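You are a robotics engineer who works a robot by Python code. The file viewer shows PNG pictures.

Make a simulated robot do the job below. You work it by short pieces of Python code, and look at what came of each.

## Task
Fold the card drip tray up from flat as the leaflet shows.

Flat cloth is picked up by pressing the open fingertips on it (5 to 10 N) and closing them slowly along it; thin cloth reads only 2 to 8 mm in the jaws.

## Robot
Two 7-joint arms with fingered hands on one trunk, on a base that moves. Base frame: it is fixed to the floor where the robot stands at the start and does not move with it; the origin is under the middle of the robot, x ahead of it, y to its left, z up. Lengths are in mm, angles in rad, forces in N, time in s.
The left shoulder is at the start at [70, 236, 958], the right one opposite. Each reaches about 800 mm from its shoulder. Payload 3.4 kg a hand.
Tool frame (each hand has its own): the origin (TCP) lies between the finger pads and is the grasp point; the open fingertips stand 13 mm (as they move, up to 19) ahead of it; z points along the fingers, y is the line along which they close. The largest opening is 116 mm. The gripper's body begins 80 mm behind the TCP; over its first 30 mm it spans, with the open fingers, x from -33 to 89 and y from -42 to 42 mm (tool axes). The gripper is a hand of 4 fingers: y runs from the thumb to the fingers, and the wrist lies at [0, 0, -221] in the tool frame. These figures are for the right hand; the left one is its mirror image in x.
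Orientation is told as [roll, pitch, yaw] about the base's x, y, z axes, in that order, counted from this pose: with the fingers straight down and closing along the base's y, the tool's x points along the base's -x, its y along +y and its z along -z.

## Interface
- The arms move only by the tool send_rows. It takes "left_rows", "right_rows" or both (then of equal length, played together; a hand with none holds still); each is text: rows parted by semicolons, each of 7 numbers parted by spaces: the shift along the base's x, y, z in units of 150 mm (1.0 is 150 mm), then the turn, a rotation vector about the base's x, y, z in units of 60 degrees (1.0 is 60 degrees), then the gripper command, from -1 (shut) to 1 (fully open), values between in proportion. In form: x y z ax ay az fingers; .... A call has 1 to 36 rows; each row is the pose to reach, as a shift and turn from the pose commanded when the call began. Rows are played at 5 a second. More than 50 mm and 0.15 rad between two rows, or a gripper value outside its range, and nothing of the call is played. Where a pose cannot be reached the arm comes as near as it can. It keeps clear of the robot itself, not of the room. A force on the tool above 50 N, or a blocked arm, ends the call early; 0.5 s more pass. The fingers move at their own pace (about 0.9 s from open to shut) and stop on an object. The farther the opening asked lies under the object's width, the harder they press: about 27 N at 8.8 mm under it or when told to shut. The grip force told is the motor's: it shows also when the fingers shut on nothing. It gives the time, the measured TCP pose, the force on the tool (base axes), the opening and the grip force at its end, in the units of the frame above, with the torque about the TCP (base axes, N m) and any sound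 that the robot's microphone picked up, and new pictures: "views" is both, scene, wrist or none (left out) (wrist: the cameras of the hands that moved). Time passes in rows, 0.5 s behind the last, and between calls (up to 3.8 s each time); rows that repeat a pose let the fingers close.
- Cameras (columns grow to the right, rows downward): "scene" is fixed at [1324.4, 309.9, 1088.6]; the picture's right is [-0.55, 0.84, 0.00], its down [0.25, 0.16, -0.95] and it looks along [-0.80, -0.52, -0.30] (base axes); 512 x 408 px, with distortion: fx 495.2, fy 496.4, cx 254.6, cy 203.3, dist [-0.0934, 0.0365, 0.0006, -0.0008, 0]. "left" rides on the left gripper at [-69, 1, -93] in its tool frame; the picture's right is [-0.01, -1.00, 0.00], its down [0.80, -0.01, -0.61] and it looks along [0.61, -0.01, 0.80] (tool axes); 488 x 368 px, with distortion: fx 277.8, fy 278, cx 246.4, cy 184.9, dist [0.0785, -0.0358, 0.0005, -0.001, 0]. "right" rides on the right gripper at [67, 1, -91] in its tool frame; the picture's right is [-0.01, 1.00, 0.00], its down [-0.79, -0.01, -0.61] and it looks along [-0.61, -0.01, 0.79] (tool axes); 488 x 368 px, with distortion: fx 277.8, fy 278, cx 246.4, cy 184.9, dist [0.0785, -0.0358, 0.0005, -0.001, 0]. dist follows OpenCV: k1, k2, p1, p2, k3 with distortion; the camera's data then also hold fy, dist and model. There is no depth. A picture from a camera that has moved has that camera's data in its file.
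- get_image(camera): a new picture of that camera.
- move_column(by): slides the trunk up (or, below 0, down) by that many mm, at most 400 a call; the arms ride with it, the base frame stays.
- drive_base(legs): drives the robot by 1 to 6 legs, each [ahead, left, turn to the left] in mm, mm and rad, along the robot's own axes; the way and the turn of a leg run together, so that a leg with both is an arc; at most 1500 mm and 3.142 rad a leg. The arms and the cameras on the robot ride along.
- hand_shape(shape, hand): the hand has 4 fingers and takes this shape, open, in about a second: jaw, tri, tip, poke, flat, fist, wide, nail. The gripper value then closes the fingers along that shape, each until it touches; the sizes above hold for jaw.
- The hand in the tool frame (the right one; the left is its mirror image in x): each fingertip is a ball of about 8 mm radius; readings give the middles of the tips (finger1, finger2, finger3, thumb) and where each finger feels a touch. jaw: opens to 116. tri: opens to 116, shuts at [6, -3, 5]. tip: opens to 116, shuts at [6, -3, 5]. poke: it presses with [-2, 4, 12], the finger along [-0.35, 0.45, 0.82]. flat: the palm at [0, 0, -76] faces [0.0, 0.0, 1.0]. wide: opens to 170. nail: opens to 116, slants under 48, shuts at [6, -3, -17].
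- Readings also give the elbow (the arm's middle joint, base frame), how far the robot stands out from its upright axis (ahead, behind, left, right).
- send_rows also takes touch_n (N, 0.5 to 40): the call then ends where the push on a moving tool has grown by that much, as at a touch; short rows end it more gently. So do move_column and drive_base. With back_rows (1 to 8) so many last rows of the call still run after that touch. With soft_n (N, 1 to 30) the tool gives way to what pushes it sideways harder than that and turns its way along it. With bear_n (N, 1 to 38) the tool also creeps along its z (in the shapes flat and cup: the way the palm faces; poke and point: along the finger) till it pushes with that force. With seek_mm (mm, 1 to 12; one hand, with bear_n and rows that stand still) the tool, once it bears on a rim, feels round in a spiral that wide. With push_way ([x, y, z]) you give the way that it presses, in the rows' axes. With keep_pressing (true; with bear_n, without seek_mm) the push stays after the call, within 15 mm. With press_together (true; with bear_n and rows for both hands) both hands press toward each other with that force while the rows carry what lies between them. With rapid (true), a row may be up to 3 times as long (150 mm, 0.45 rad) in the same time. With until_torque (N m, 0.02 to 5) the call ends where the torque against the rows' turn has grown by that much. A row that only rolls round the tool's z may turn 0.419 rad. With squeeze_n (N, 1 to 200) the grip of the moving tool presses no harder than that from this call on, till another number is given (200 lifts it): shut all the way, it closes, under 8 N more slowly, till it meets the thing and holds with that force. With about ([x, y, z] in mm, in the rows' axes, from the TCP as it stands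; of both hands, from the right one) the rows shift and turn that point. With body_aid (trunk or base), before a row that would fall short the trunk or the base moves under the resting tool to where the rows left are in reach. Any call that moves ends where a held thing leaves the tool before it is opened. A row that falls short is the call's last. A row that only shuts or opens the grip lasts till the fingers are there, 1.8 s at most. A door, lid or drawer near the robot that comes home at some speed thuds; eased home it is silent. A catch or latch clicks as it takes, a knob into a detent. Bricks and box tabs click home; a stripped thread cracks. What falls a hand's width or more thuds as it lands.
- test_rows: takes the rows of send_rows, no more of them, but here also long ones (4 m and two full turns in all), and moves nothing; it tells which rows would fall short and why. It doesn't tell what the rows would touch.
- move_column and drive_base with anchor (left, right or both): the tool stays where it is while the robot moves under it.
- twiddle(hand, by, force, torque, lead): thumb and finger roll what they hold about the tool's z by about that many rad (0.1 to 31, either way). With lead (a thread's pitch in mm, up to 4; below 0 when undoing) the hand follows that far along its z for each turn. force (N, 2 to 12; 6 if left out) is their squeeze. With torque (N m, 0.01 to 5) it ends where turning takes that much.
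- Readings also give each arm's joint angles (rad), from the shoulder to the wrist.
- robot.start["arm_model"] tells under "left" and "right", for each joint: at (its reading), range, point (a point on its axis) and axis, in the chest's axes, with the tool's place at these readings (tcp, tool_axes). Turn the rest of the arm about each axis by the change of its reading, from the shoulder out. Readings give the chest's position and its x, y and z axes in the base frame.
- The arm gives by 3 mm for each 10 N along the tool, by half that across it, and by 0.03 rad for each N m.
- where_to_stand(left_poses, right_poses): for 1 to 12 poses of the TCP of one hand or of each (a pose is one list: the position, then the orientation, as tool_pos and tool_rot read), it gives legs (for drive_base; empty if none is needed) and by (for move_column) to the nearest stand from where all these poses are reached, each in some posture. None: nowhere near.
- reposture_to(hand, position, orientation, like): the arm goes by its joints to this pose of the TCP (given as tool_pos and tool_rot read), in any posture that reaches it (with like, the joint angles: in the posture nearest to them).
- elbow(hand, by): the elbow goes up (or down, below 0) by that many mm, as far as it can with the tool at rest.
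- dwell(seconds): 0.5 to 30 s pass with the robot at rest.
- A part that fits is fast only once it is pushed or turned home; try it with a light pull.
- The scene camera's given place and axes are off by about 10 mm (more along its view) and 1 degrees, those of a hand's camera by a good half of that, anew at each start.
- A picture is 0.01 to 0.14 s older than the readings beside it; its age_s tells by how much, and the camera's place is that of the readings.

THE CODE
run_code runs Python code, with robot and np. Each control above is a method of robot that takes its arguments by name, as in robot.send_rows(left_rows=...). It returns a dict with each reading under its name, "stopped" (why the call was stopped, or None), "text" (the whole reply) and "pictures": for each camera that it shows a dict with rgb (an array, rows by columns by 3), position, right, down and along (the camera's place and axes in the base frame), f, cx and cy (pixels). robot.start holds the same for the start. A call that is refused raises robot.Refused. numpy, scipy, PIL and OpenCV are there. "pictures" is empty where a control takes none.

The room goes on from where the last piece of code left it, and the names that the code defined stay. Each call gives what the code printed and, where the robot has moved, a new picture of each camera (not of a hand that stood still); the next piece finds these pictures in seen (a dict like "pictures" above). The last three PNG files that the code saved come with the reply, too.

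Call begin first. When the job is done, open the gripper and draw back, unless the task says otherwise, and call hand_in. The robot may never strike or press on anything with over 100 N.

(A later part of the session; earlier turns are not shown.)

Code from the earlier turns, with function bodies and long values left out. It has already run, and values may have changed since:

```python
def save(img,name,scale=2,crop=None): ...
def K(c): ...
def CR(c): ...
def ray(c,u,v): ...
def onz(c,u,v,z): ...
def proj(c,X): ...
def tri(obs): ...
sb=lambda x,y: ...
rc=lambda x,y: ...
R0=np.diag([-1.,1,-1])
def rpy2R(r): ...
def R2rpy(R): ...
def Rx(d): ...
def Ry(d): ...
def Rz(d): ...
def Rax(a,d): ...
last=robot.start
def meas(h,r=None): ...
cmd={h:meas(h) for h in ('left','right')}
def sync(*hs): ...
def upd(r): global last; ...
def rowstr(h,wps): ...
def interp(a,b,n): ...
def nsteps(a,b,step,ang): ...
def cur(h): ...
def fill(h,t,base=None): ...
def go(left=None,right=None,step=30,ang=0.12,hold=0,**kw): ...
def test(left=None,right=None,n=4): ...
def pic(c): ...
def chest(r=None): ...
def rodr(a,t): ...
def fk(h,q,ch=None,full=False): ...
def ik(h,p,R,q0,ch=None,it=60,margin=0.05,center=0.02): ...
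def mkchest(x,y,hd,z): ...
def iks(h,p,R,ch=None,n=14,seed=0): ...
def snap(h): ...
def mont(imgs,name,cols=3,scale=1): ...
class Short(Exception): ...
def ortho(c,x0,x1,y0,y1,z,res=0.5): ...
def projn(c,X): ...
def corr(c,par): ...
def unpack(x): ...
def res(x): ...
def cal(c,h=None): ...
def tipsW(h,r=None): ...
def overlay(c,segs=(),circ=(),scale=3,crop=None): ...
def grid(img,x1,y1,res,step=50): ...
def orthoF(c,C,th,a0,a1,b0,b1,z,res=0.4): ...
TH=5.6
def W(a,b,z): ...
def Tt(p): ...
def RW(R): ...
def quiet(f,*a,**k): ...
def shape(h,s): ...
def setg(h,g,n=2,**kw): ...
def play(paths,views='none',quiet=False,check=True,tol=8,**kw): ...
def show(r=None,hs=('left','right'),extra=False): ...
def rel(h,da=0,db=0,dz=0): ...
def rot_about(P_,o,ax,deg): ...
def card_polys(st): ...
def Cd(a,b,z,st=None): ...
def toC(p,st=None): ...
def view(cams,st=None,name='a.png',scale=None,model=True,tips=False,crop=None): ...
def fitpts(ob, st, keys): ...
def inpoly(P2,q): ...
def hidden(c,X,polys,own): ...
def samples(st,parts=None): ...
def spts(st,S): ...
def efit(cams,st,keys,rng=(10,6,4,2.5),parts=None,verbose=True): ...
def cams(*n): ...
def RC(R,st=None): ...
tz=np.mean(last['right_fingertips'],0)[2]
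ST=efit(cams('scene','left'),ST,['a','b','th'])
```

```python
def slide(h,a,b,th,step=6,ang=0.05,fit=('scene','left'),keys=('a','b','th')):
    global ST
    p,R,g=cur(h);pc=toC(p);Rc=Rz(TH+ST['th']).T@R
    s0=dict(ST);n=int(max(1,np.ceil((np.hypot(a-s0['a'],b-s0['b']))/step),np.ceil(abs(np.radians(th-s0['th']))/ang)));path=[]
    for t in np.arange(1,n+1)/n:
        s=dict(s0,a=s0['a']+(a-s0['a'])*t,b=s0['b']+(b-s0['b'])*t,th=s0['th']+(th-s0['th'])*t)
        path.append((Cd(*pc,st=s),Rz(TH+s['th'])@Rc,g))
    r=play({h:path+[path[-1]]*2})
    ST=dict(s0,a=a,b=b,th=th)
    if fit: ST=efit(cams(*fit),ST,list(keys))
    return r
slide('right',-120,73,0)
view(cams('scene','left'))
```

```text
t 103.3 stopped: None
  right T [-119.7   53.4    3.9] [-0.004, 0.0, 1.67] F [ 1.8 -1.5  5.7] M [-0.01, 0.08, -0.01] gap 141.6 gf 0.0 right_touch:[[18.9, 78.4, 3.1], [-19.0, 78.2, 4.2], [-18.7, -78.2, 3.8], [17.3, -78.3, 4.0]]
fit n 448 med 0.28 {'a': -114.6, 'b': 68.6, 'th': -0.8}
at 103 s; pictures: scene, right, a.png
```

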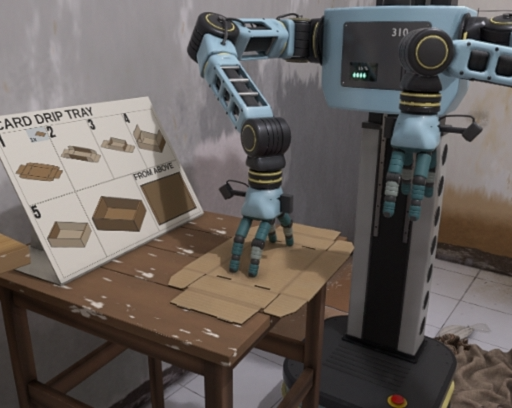

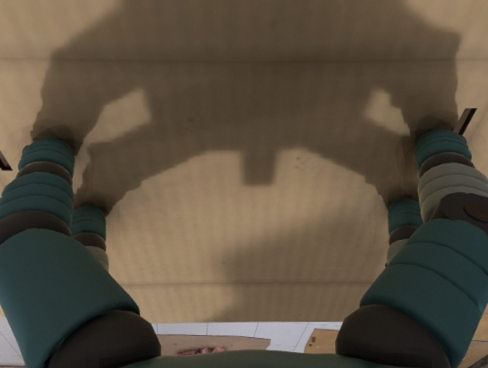

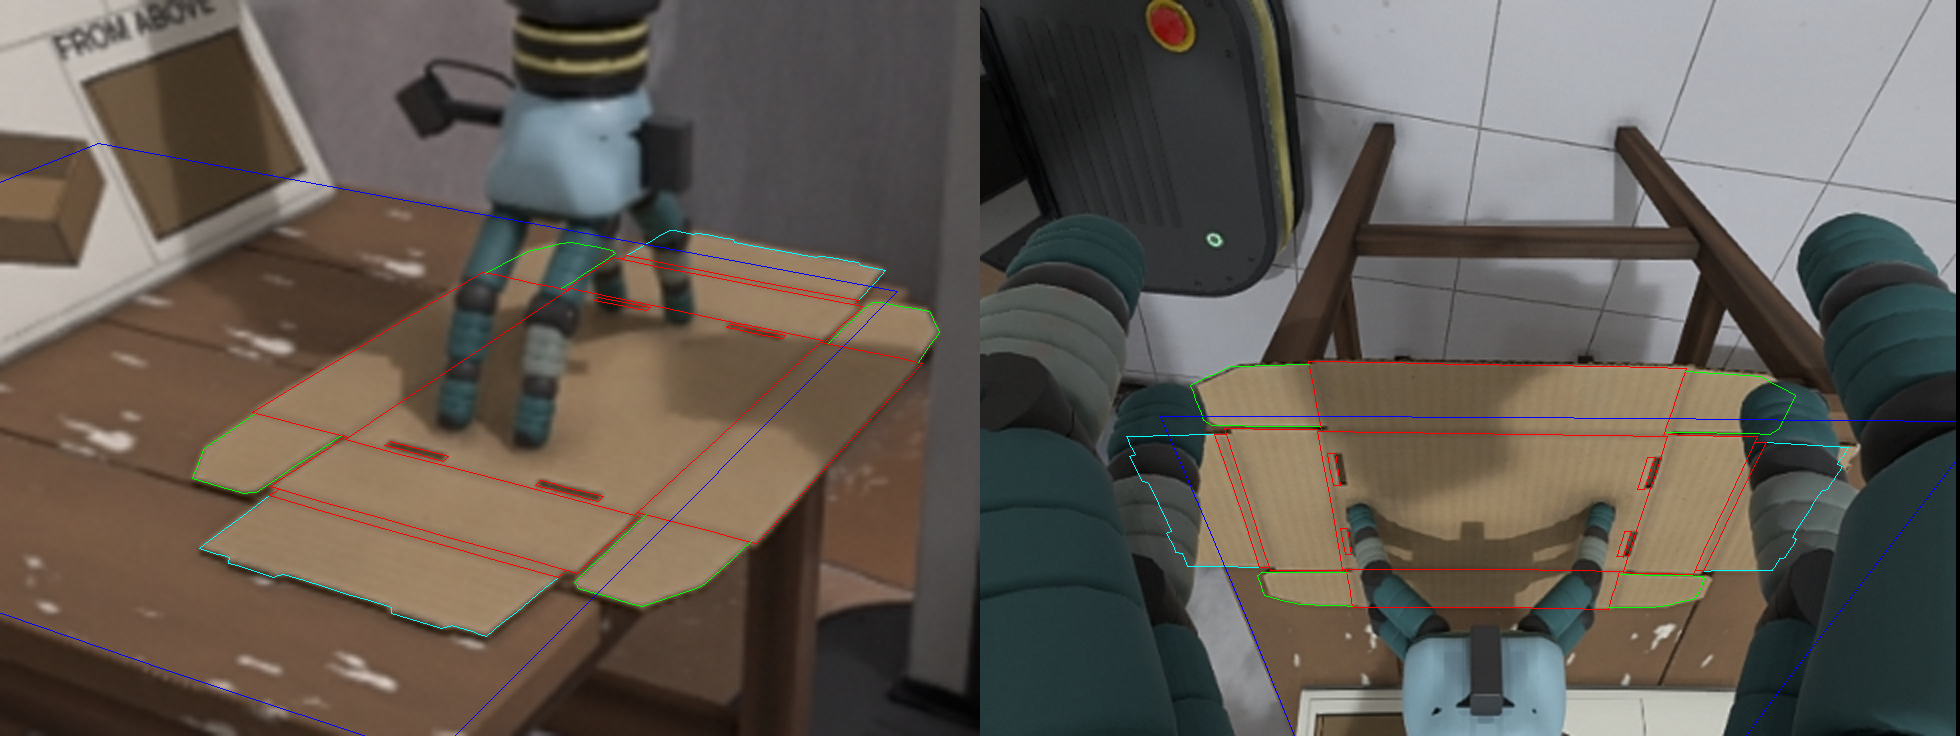

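```python
def at(tip,X,R): return np.array(X)-R@np.array(tip,float)
def wallpose(phi,r=38,d=10,tilt=None,a=0,g=0.4,sb=1):
    t=tilt if tilt is not None else np.interp(phi,[0,45,90,140],[60,55,42,30])
    R=RC(Rx(-t)@Rz(90));f=np.radians(phi)
    X=Cd(a,sb*(69+r*np.cos(f)+d*np.sin(f)),r*np.sin(f)-d*np.cos(f))
    return (at([19,0,4.5],X,R),R,g)
go(right=(rel('right',dz=-1.5),None),hold=2)
p,R,g=wallpose(-20,r=42)
go(left=(p+Rz(TH)@np.array([0,90,60]),R,g))
go(left=(p+Rz(TH)@np.array([0,60,-8]),R,g))
test(left=wallpose(0));test(left=wallpose(130))
show(extra=True)
```

```text
t 104.2 stopped: None
  right T [-120.1   53.7    3.8] [-0.002, 0.0, 1.67] F [ 2.3 -1.6  8.2] M [-0.04, 0.21, 0.0] gap 139.4 gf 0.0 right_touch:[[19.0, 78.1, 3.9], [-19.3, 78.1, 4.0], [-19.3, -77.5, 4.3], [18.4, -77.7, 4.6]]
t 107.2 stopped: None
  left T [-111.6  279.3   20.6] [0.004, 1.045, 1.655] F [ 0.3 -0.7  0.2] M [0.0, 0.05, 0.01] gap 82.3 gf 0.0
t 108.3 stopped: None
  left T [-113.1  248.4  -46.8] [0.005, 1.049, 1.654] F [-0.  -0.5 -0.5] M [0.01, -0.01, 0.01] gap 82.3 gf 0.1
every row is in reach
left fingertips at the last pose, as now bent (base frame): [[561.0, -4.0, 678.0], [563.0, -23.0, 710.0], [659.0, -15.0, 710.0], [658.0, 4.0, 677.0]]
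every row is in reach
left fingertips at the last pose, as now bent (base frame): [[565.0, -45.0, 735.0], [568.0, -77.0, 756.0], [663.0, -69.0, 756.0], [662.0, -37.0, 735.0]]
t 108.3 stopped: None
  left T [-113.1  248.4  -46.8] [0.005, 1.049, 1.654] F [-0.  -0.5 -0.5] M [0.01, -0.01, 0.01] gap 82.3 gf 0.1
    q [0.531, 0.71, -0.988, 1.199, -0.993, 0.965, -0.185] elbow [328.7, 326.0, 928.1] tipsT [[-161.9, 253.7, -65.3], [-161.2, 236.4, -32.5], [-66.1, 234.0, -33.2], [-63.8, 253.4, -65.9]]
  right T [-119.7   55.3    3.3] [-0.003, -0.004, 1.674] F [ 1.1 -0.9 12.5] M [0.0, 0.22, 0.07] gap 139.2 gf 0.5 right_touch:[[18.9, 76.3, 3.4], [-19.1, 76.4, 4.8], [-19.7, -76.4, 5.3], [19.6, -76.8, 4.9]]
    q [1.613, 0.291, -2.161, 1.454, -1.449, 0.998, 1.011] elbow [470.2, -361.4, 1109.4] tipsT [[-195.9, 36.3, 4.5], [-195.2, 74.3, 4.9], [-44.6, 75.1, 4.4], [-43.2, 36.7, 5.9]]
at 108 s; pictures: scene, left
```

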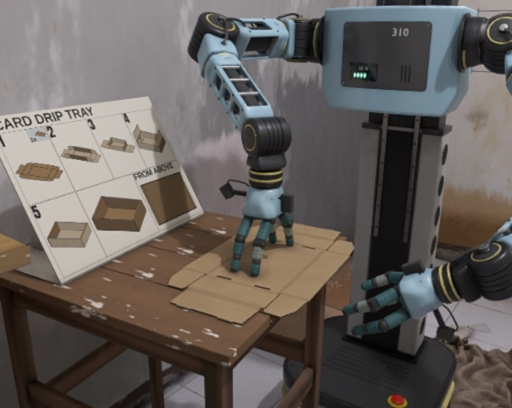

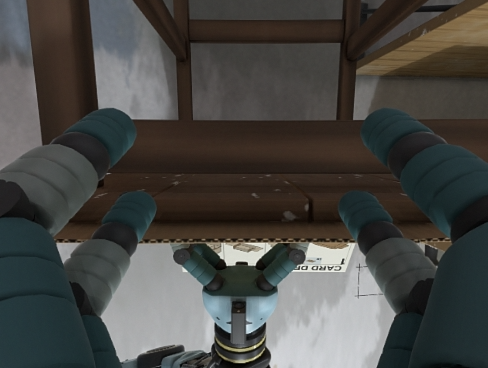

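```python
def Fm(h,r=None):
    r=r or last
    return np.array(r.get(h+'_mean force',r[h+'_contact_force']))@Rz(TH)
def touches(h,r=None):
    r=r or last;p,R=meas(h,r)
    return [None if t is None else toC(p+R@np.array(t)).round(0).tolist() for t in r.get(h+'_touch',[])]
def arc(h,fn,a0,a1,da=5,hold=3,**kw):
    n=int(np.ceil(abs(a1-a0)/da));path=[fn(a0+(a1-a0)*(k+1)/n) for k in range(n)]
    r=play({h:path+[path[-1]]*hold},quiet=True,**kw)
    o='left' if h=='right' else 'right'
    print(f'{a1}: t',r['time_s'],h,'F',Fm(h).round(1),touches(h),'|',o,Fm(o).round(1),r['stopped'] or '')
    return r
quiet(go,left=wallpose(-20,r=42),step=15)
f=lambda p:wallpose(p,r=np.interp(p,[-20,20,60],[42,40,38]))
for a0,a1 in [(-20,0),(0,10),(10,20),(20,40),(40,60)]: arc('left',f,a0,a1)
ST['wL']=60
view(cams('scene','right','left'),tips=True)
```

```text
0: t 111.7 left F [ 0.   0.6 -2.1] [None, [-49.0, 121.0, 2.0], [53.0, 121.0, 2.0], None] | right [ 1.  -0.9 12.3] 
10: t 112.9 left F [ 0.2 -0.  -3.7] [None, [-50.0, 120.0, 8.0], [52.0, 121.0, 9.0], None] | right [ 0.9 -0.4 12.3] 
20: t 114.0 left F [-0.2  0.4 -4.8] [None, [-49.0, 118.0, 15.0], [52.0, 118.0, 16.0], None] | right [ 1.2 -0.9 13.8] 
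40: t 115.8 left F [-0.2  1.4 -6. ] [None, [-47.0, 111.0, 27.0], [54.0, 112.0, 27.0], None] | right [ 0.9 -1.7 15.2] 
60: t 117.3 left F [-0.4  4.8 -5.8] [None, [-50.0, 93.0, 28.0], [52.0, 94.0, 29.0], None] | right [ 0.5 -2.7 15.7]
at 117 s; pictures: scene, left, a.png
```

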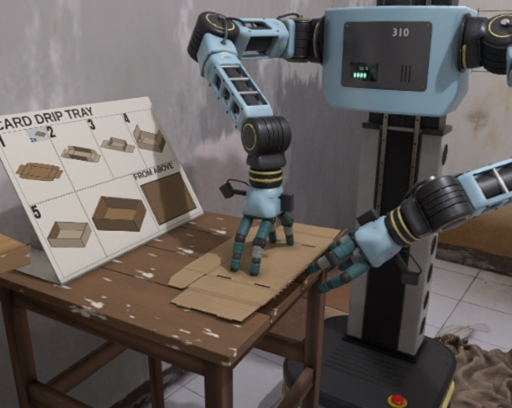

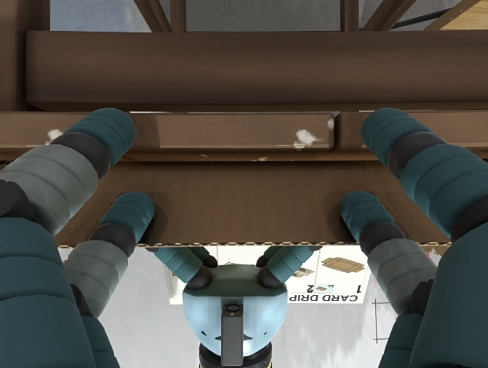

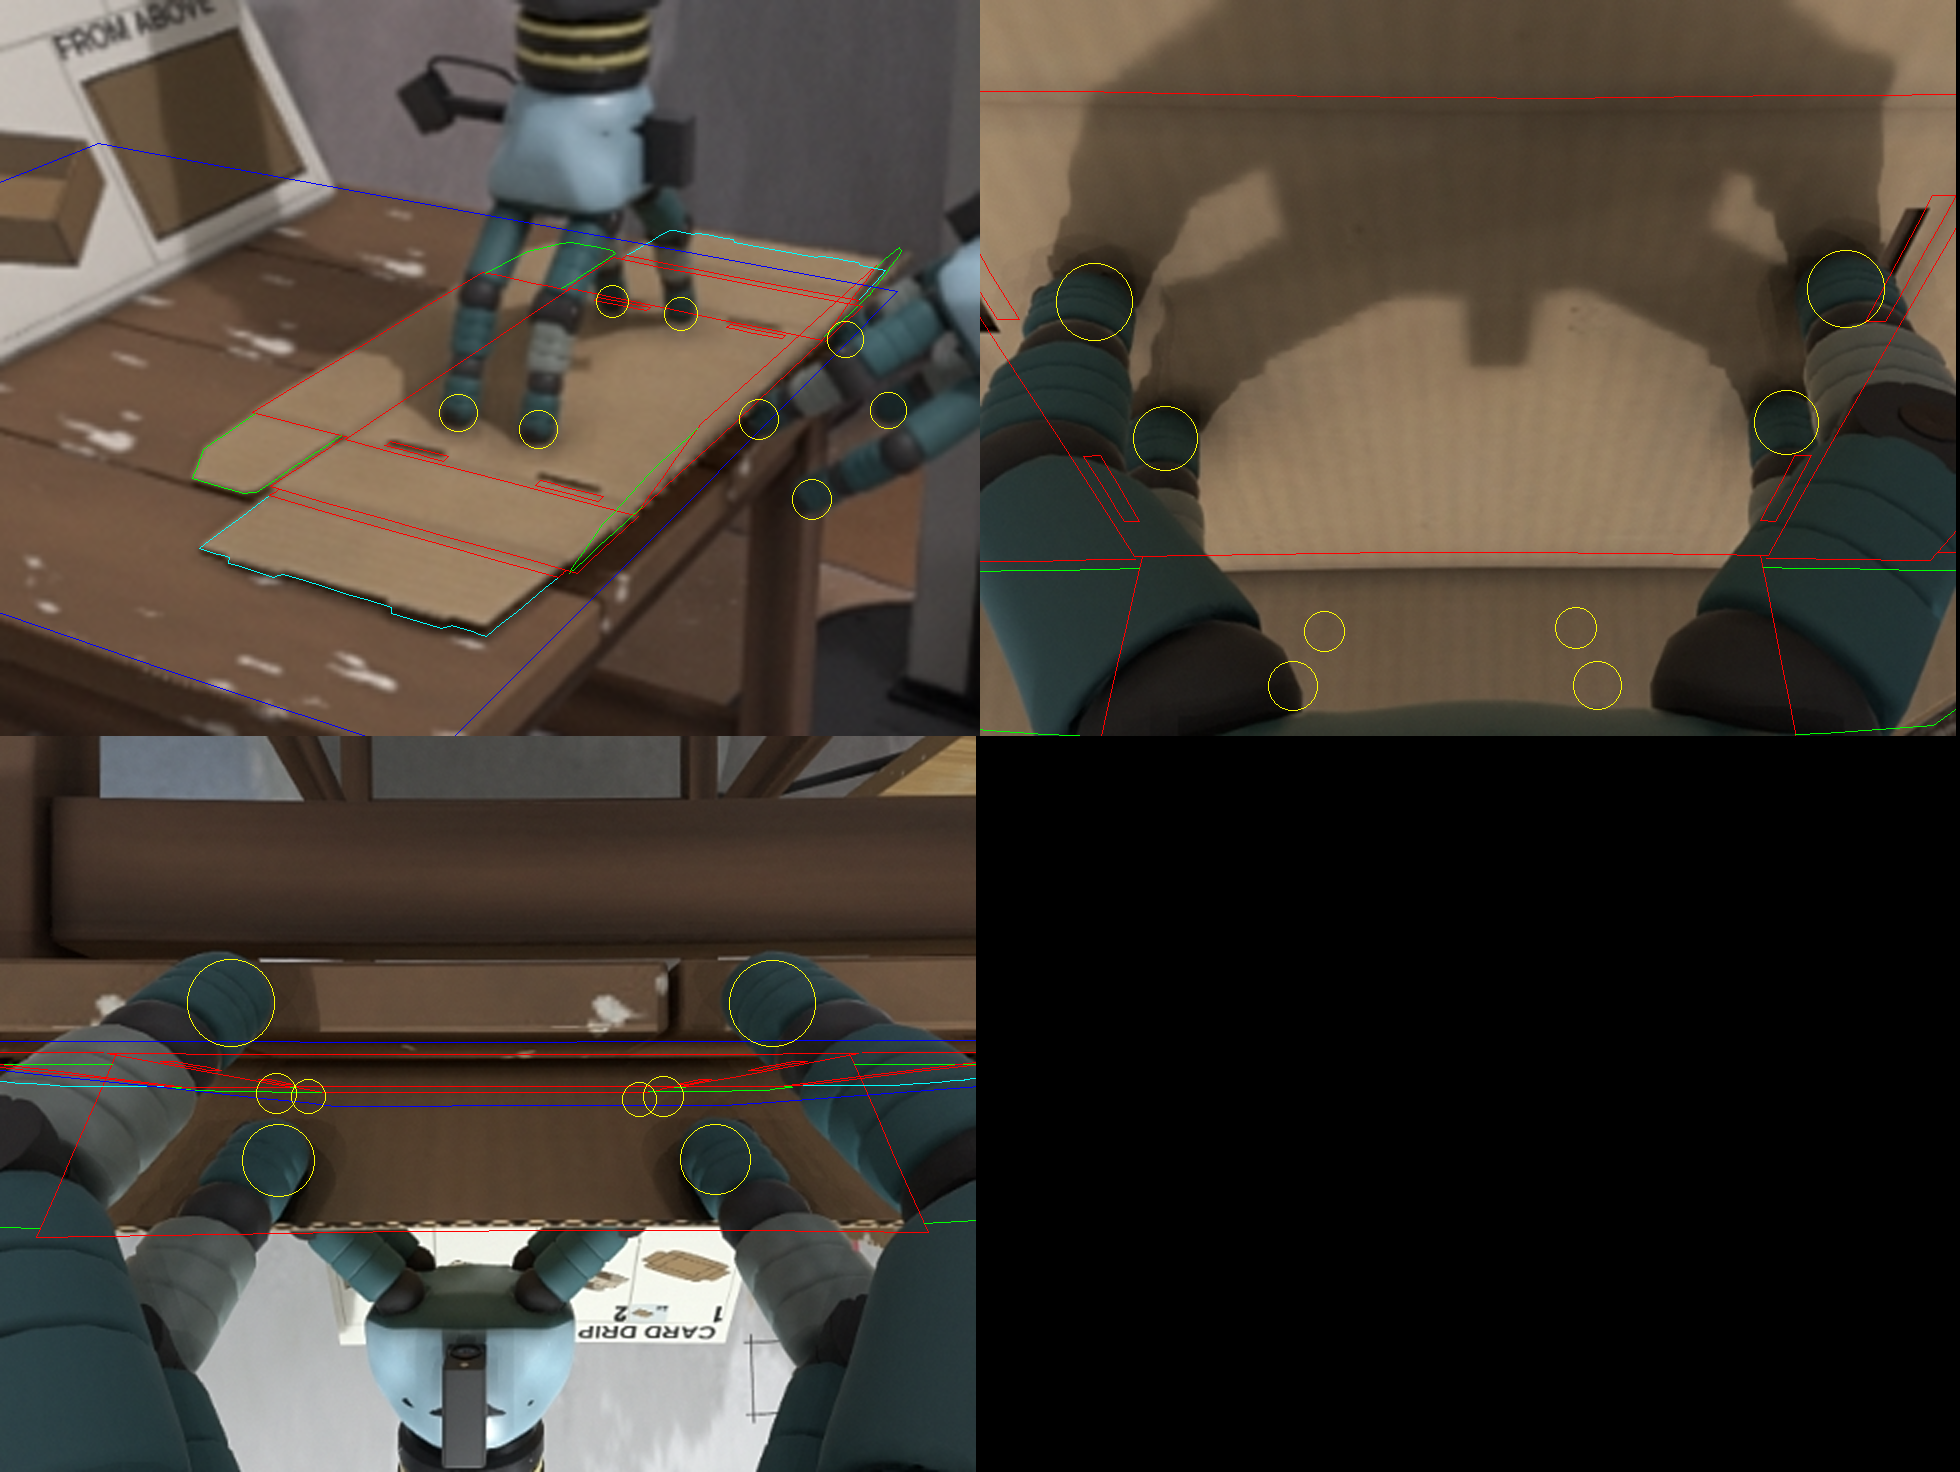

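```python
f=lambda p:wallpose(p,r=np.interp(p,[60,80],[38,43]))
for a0,a1 in [(60,75),(75,90),(90,105),(105,90),(90,75),(75,60),(60,45)]: 
    r=arc('left',f,a0,a1)
    if r['stopped']: break
cc=cams('scene','right','left')
view(cc,tips=True)
```

```text
75: t 118.7 left F [-0.3  5.2 -4.9] [None, [-50.0, 86.0, 34.0], [56.0, 85.0, 36.0], None] | right [ 0.7 -2.7 14.5] 
90: t 120.0 left F [ 0.2  5.1 -2.4] [None, [-52.0, 73.0, 40.0], [57.0, 74.0, 41.0], None] | right [ 0.8 -2.9 11.6] 
105: t 121.3 left F [ 0.1  4.2 -1. ] [None, [-51.0, 62.0, 42.0], None, None] | right [ 0.9 -2.5 11.3] 
90: t 122.6 left F [0.1 1.8 0.4] [None, [-51.0, 72.0, 41.0], None, None] | right [ 0.7 -2.1 11. ] 
75: t 124.1 left F [0.1 1.  0.2] [None, [-51.0, 84.0, 36.0], None, None] | right [ 1.  -1.6 11.2] 
60: t 125.4 left F [ 0.1  0.2 -0.2] [] | right [ 1.  -1.7 11.2] 
45: t 126.7 left F [ 0.2 -0.1 -0.1] [] | right [ 0.7 -1.6 11.2]
at 127 s; pictures: scene, left, a.png
```

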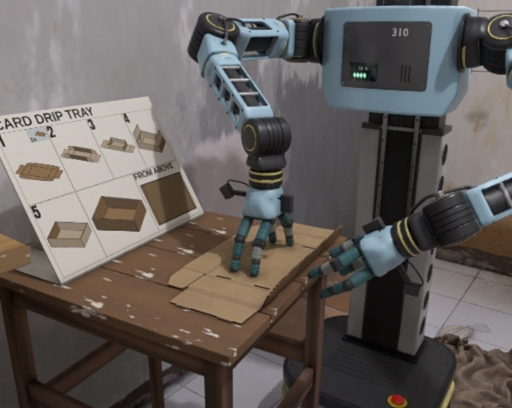

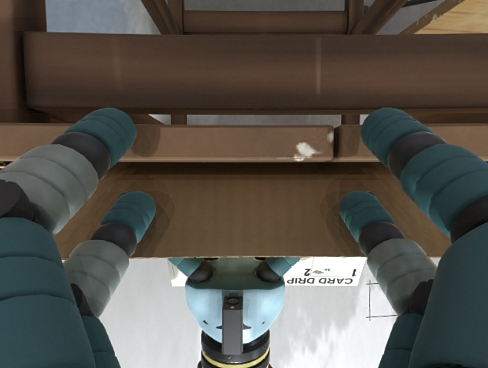

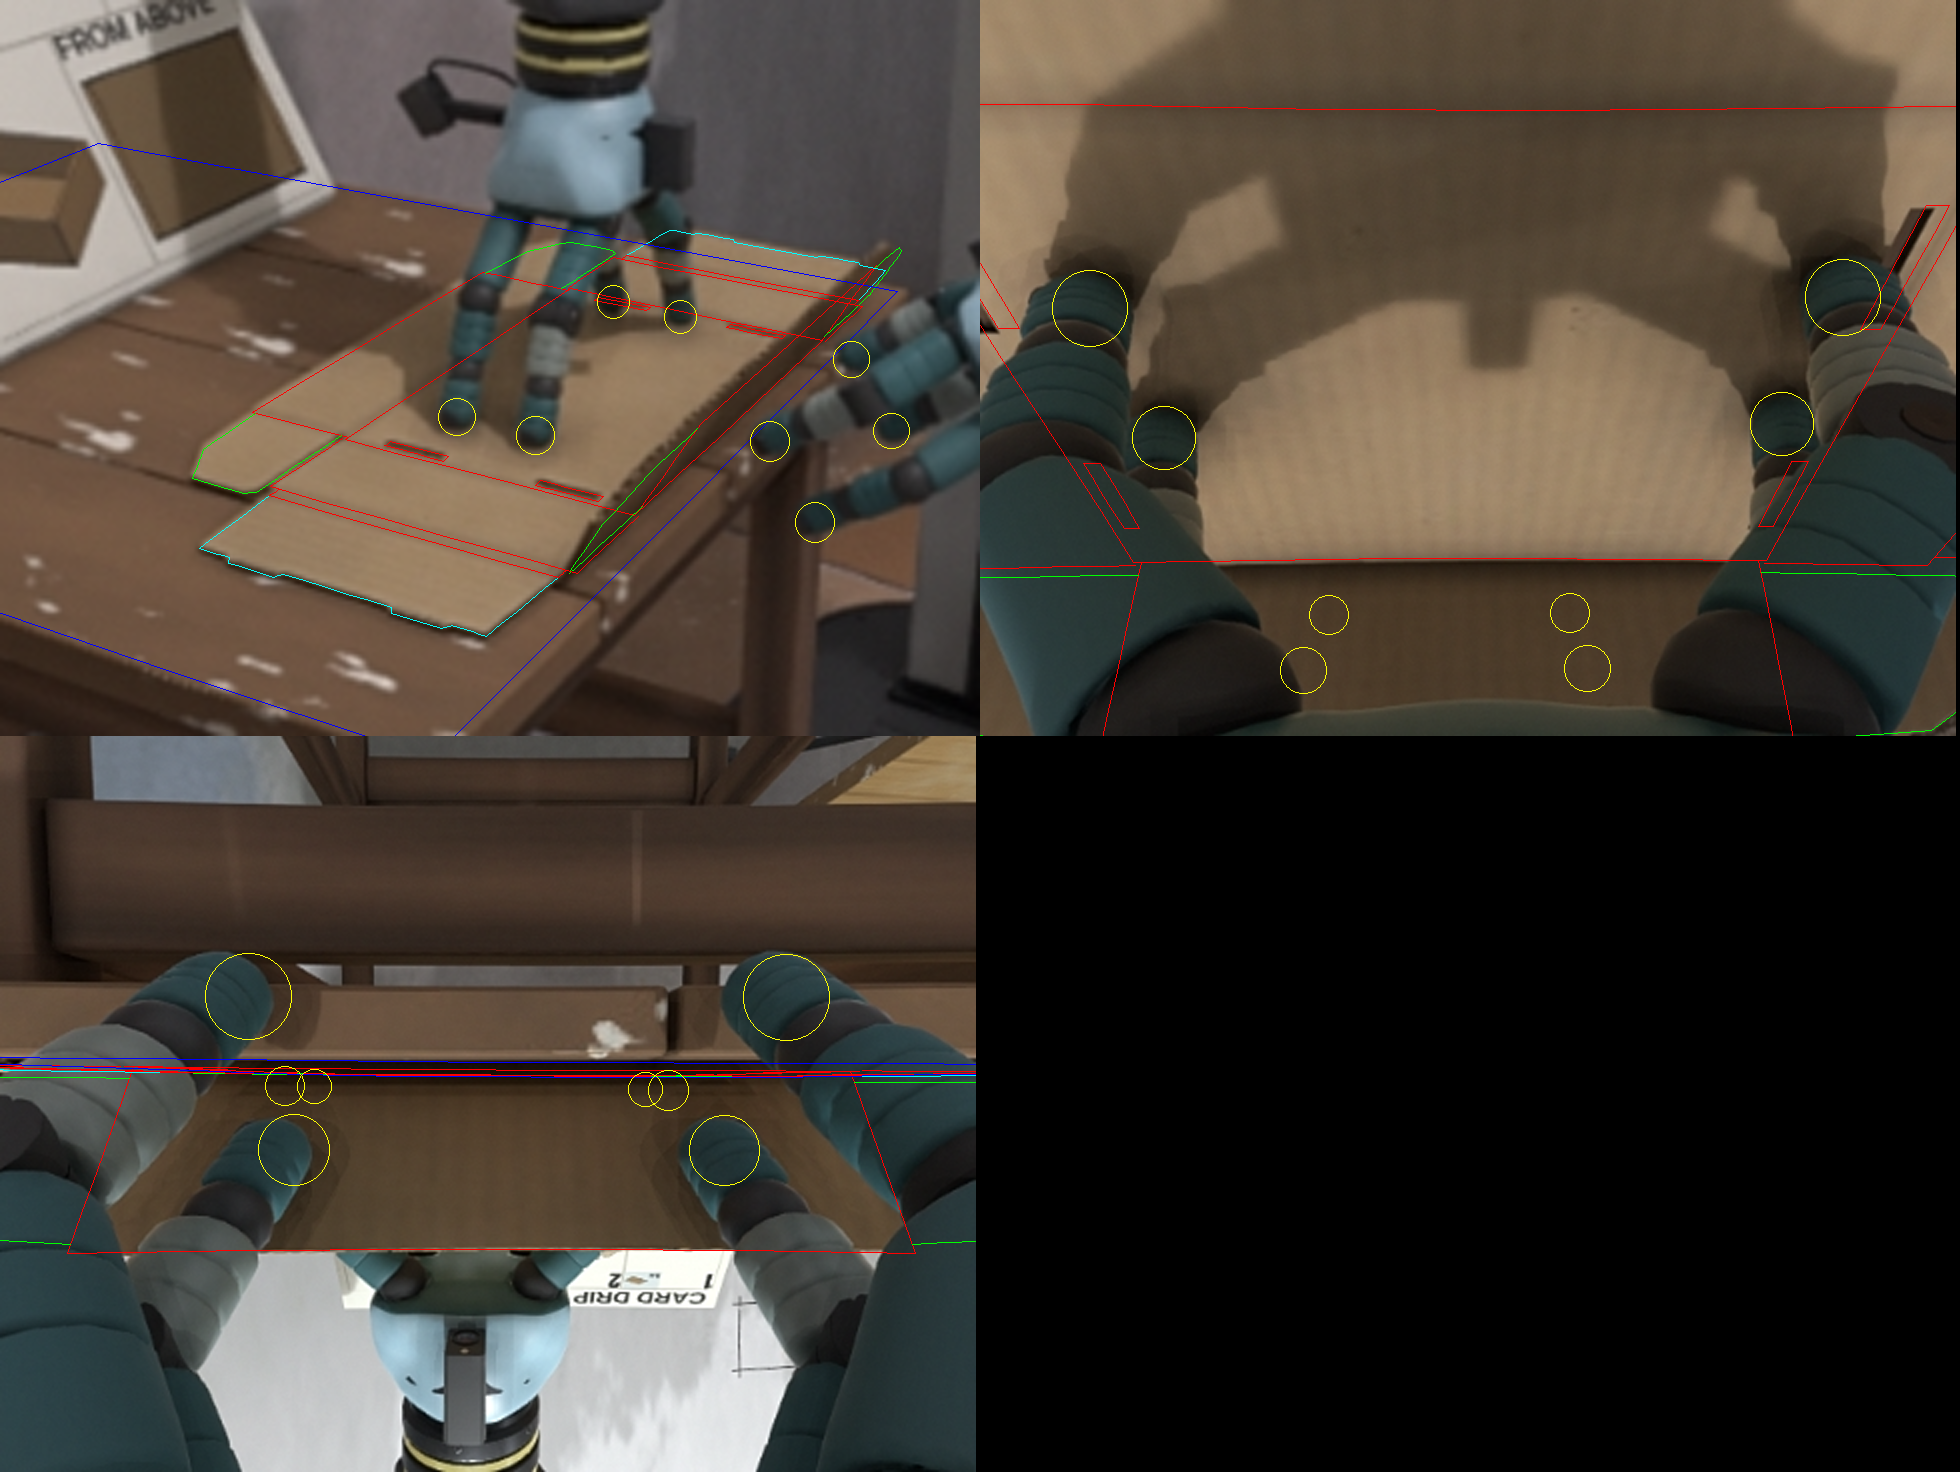

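```python
ST=efit(cc,dict(ST,wL=68),['a','b','th','wL'])
f=lambda p:wallpose(p,r=43)
for a0,a1 in [(45,100),(100,115),(115,128),(128,100),(100,70)]: 
    r=arc('left',f,a0,a1)
    if r['stopped']: break
cc=cams('scene','right','left')
ST=efit(cc,dict(ST,wL=88),['a','b','th','wL'])
view(cc[::2])
```

```text
fit n 265 med 0.27 {'a': -116.3, 'b': 67.0, 'th': -0.9, 'wL': 64.3}
100: t 129.6 left F [ 0.7  3.5 -1. ] [None, [-53.0, 67.0, 40.0], None, None] | right [ 0.9 -2.  11. ] 
115: t 130.9 left F [-0.3  4.5  0.3] [None, [-53.0, 55.0, 40.0], [56.0, 56.0, 40.0], None] | right [ 1.4 -2.  10.7] 
128: t 132.3 left F [-0.7  4.9  1.5] [None, [-52.0, 47.0, 37.0], [57.0, 46.0, 36.0], None] | right [ 1.2 -1.9 10.8] 
100: t 134.4 left F [0.1 1.1 0.5] [None, [-51.0, 68.0, 41.0], [56.0, 67.0, 40.0], None] | right [ 1.2 -1.4 11.1] 
70: t 136.3 left F [0. 0. 0.] [] | right [ 0.9 -1.1 10.8] 
fit n 254 med 0.21 {'a': -116.4, 'b': 65.8, 'th': -0.7, 'wL': 83.3}
at 136 s; pictures: scene, left, a.png
```

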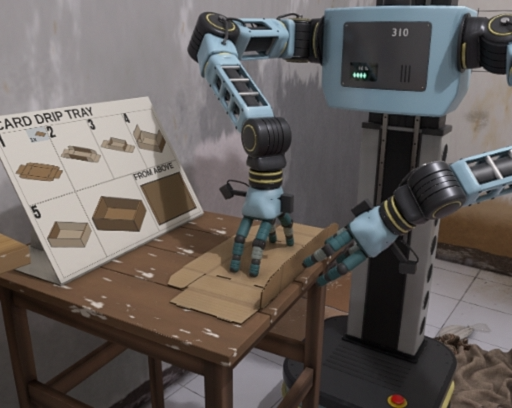

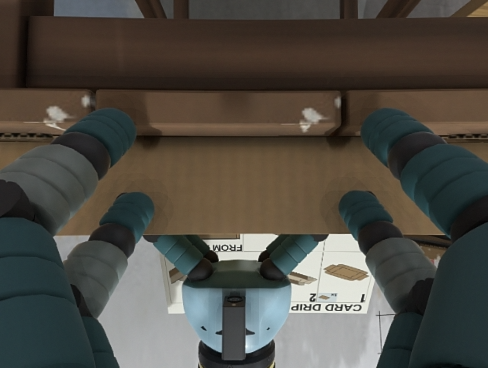

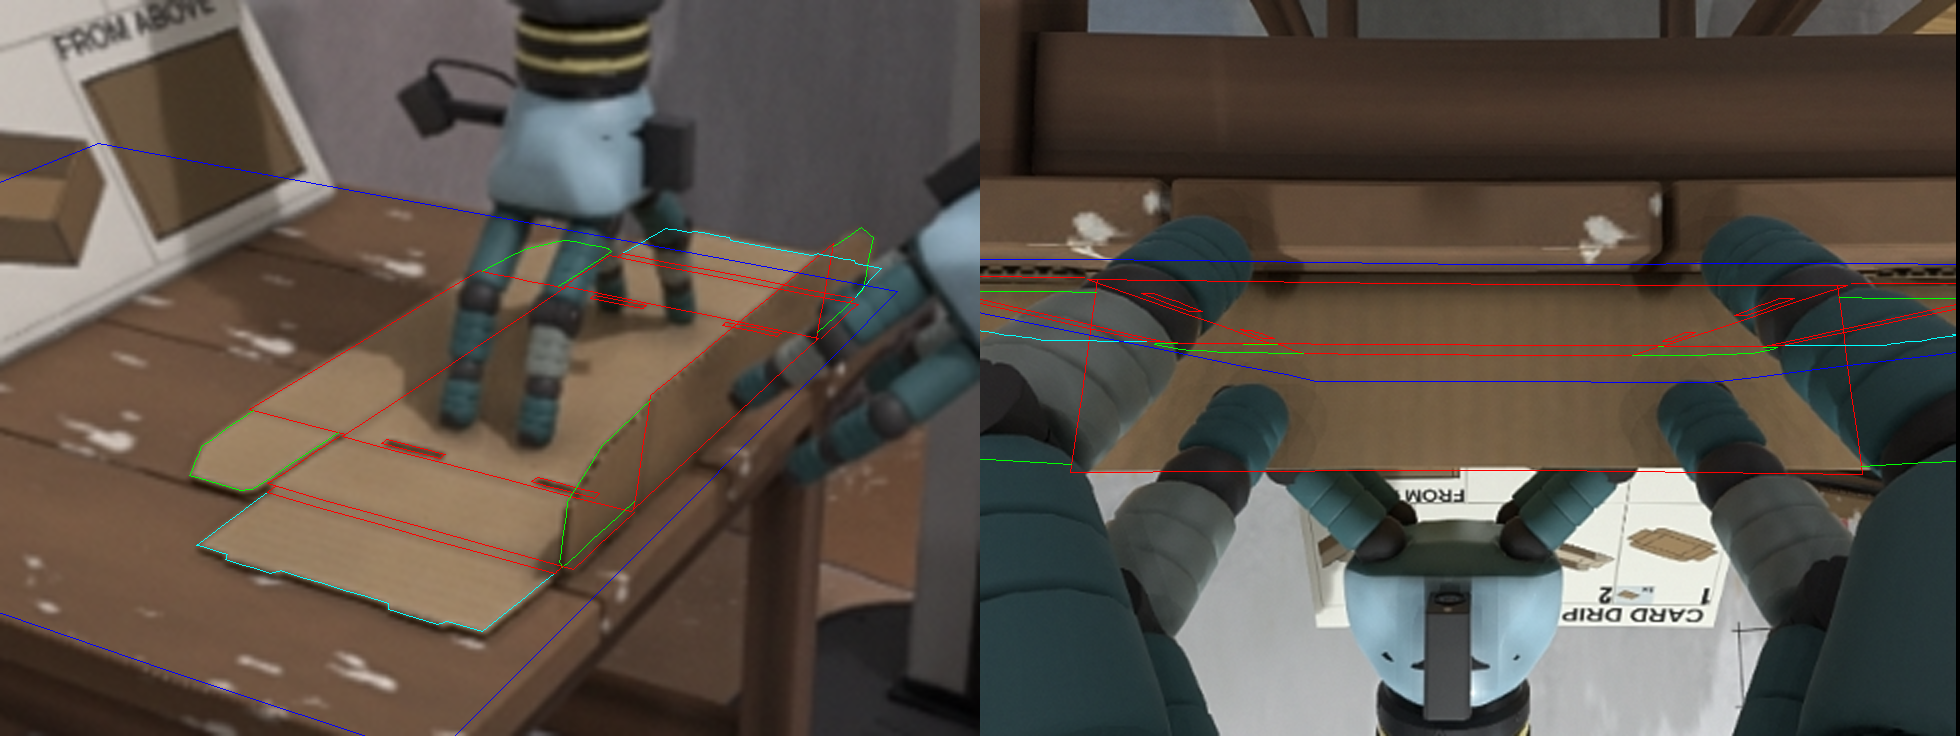

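```python
for a0,a1 in [(70,125),(125,137),(137,70)]: 
    r=arc('left',f,a0,a1,da=6)
    if r['stopped']: break
quiet(go,left=(rel('left',db=50,dz=40),None))
VIEWL=(W(-115,215,150),RW(Rx(0)@Rz(90)),1.0)
quiet(go,left=VIEWL,hold=1)
cc=cams('scene','right','left')
ST=efit(cc,dict(ST,wL=90),['a','b','th','wL'])
view(cc[::2])
```

```text
125: t 139.4 left F [0.4 3.8 1. ] [None, [-52.0, 48.0, 38.0], [56.0, 48.0, 39.0], None] | right [ 1.2 -1.9 10.4] 
137: t 140.5 left F [0.5 4.8 2.1] [None, [-52.0, 40.0, 33.0], None, None] | right [ 1.2 -2.  10.8] 
70: t 143.6 left F [ 0.1 -0.2  0.1] [] | right [ 1.  -0.9 10.8] 
fit n 455 med 0.45 {'a': -114.1, 'b': 67.1, 'th': -0.7, 'wL': 95.1}
at 147 s; pictures: scene, left, a.png
```

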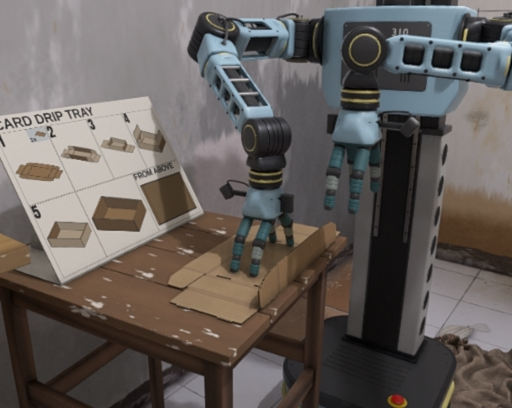

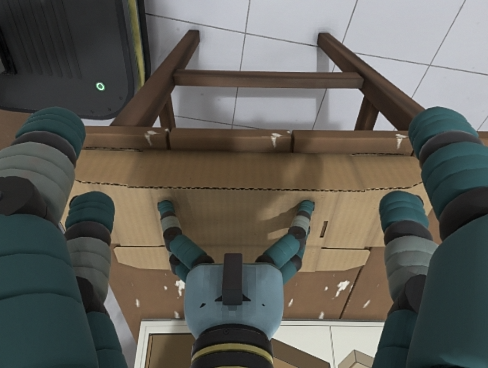

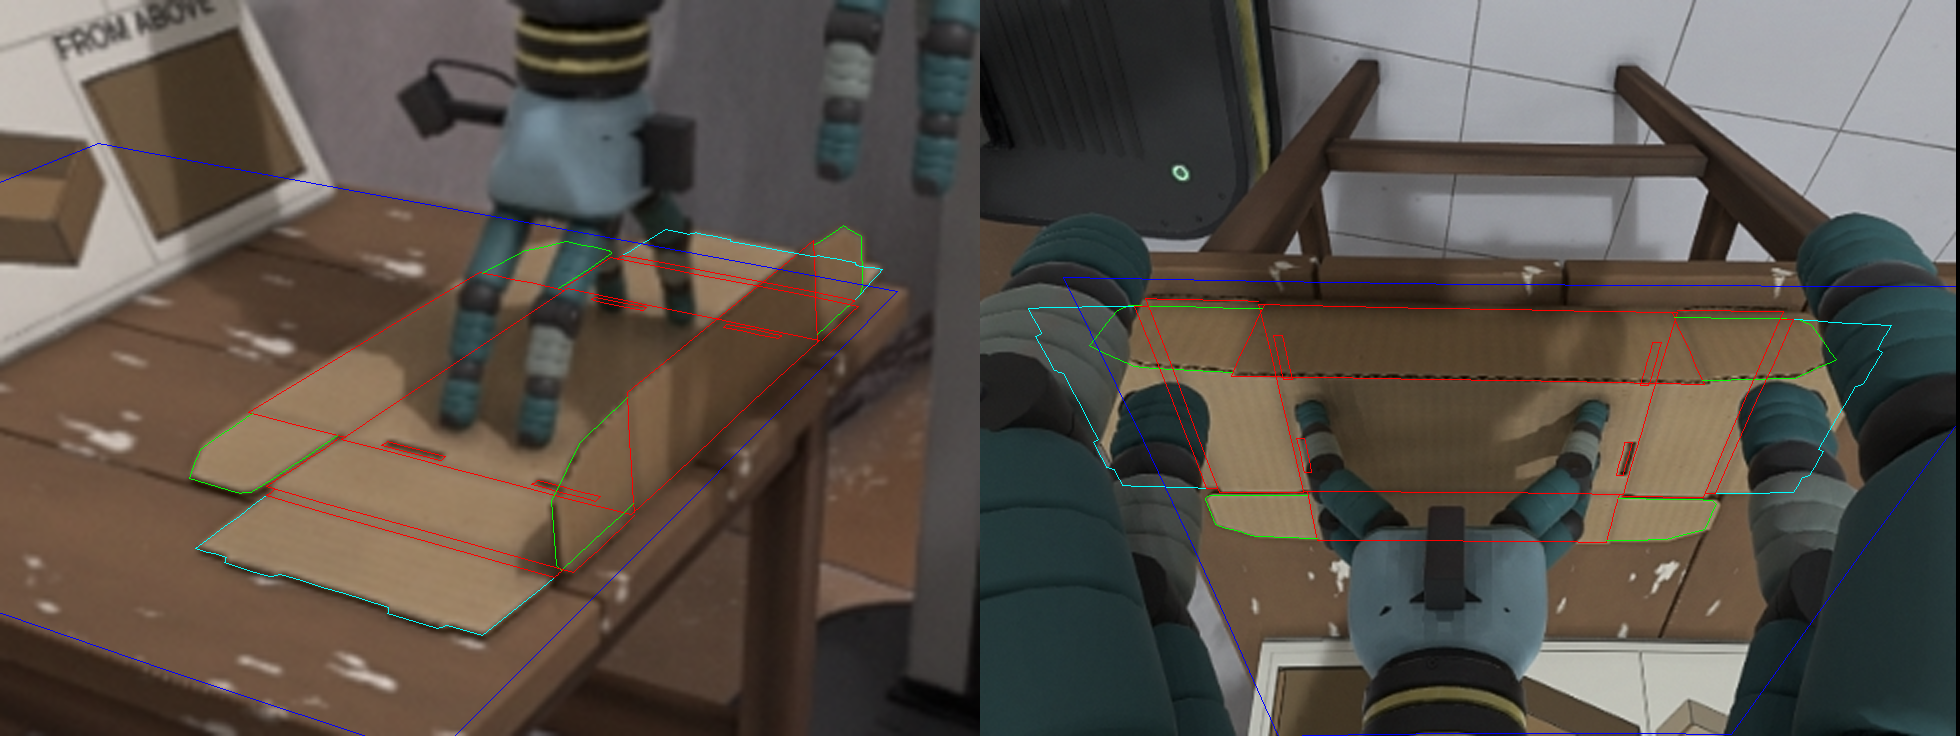

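```python
quiet(go,left=(W(-115,290,170),None))
def seat(h,a,b,R,g=None,depth=3.5,lift=20):
    if Tt(cmd[h][0])[2]<25: quiet(go,**{h:(rel(h,dz=lift),None)})
    tz=np.mean(last[h+'_fingertips'],0)[2]
    z=max(toC(cmd[h][0])[2],tz+20)
    quiet(go,**{h:(Cd(a,b,z),R,g)},hold=1 if g is None else 4)
    tz=np.mean(last[h+'_fingertips'],0)[2]
    quiet(go,**{h:(Cd(a,b,tz+13),None)},step=12)
    return go(**{h:(Cd(a,b,tz+8-depth),None)},step=2.5,hold=3)
seat('right',0,10,RC(Rz(90)))
ST0=dict(ST)
slide('right',-115,62,90,ang=0.08,fit=None)
cc=cams('scene','left'); ST=efit(cc,dict(ST,th=88),['a','b','th','wL']); view(cc)
```

```text
t 152.6 stopped: None
  right T [-115.3   78.4    4.8] [-0.002, -0.001, 1.66] F [-0.1 -0.5  4.8] M [-0.08, 0.02, -0.02] gap 139.6 gf 0.1 right_touch:[[20.0, 78.2, 3.7], [-18.6, 77.9, 4.2], [-19.2, -78.3, 3.1], [19.2, -79.3, 3.4]]
t 157.1 stopped: None
  right T [-125.7   62.6    5.5] [0.0, -0.003, -3.048] F [0.1 0.5 4. ] M [0.0, 0.04, -0.17] gap 142.0 gf 0.0 right_touch:[[19.5, 77.4, 3.6], [-18.9, 78.6, 4.0], [-20.6, -83.2, 2.5], [19.6, -77.8, 3.5]]
fit n 276 med 0.57 {'a': -119.6, 'b': 66.9, 'th': 86.6, 'wL': 101.4}
at 157 s; pictures: scene, right, left, a.png
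```

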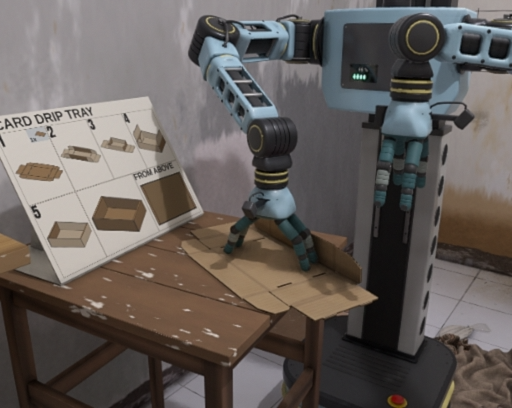

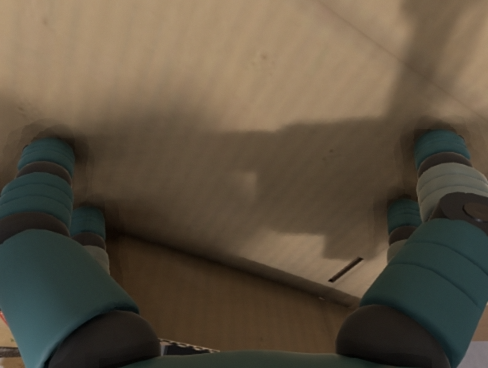

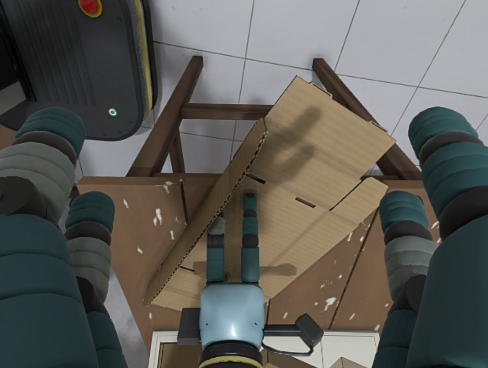

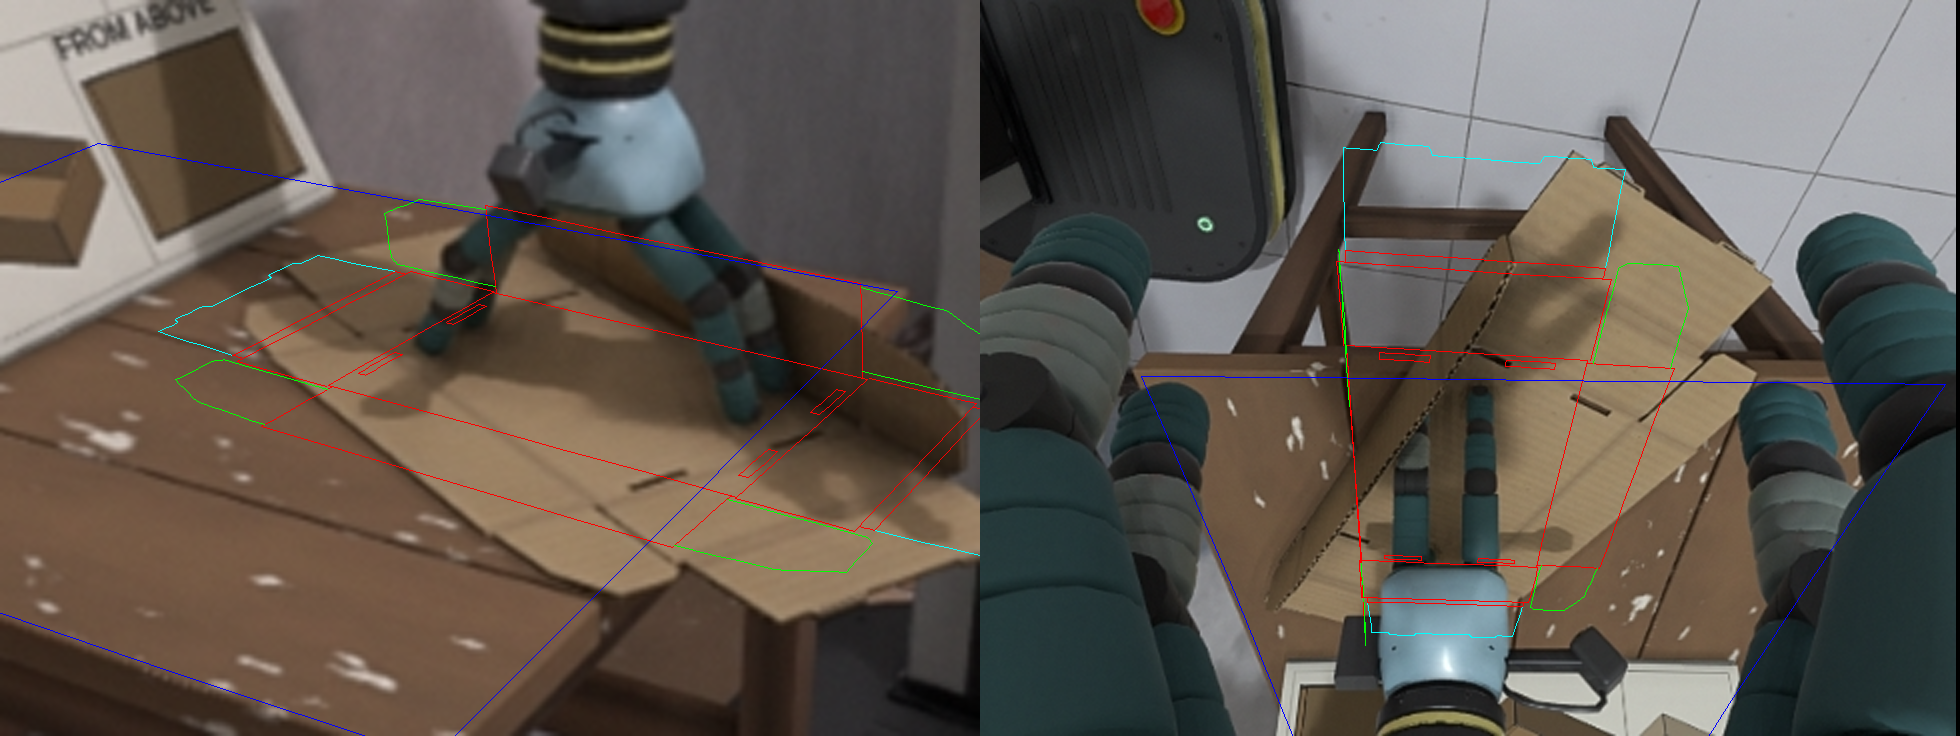

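```python
sp=lambda x,y:(120+x/4-0.5,165+y/4-0.5)
cs,cl=cc
lp=lambda x,y:((x-980)/2-0.5,y/2-0.5)
ST=fitpts([(cs,'fF',10,*sp(778,620)),(cl,'fF',10,*lp(1771,281)),(cl,'fF',1,*lp(1574,152)),(cs,'eNR',3,*sp(245,308))],dict(ST,th=58,wL=93),['a','b','th'])
ST=efit(cc,ST,['a','b','th','wL']); view(cc)
print(toC(tipsW('right')))
```

```text
rms 0.63 {'a': -119.1, 'b': 67.0, 'th': 59.9, 'wL': 93}
fit n 483 med 0.66 {'a': -119.8, 'b': 67.5, 'th': 60.0, 'wL': 96.1}
[[-65.73 -52.77   7.31]
 [-84.29 -19.5    8.02]
 [ 52.06  58.12   7.92]
 [ 69.4   24.38   8.21]]
at 157 s; pictures: a.png
```

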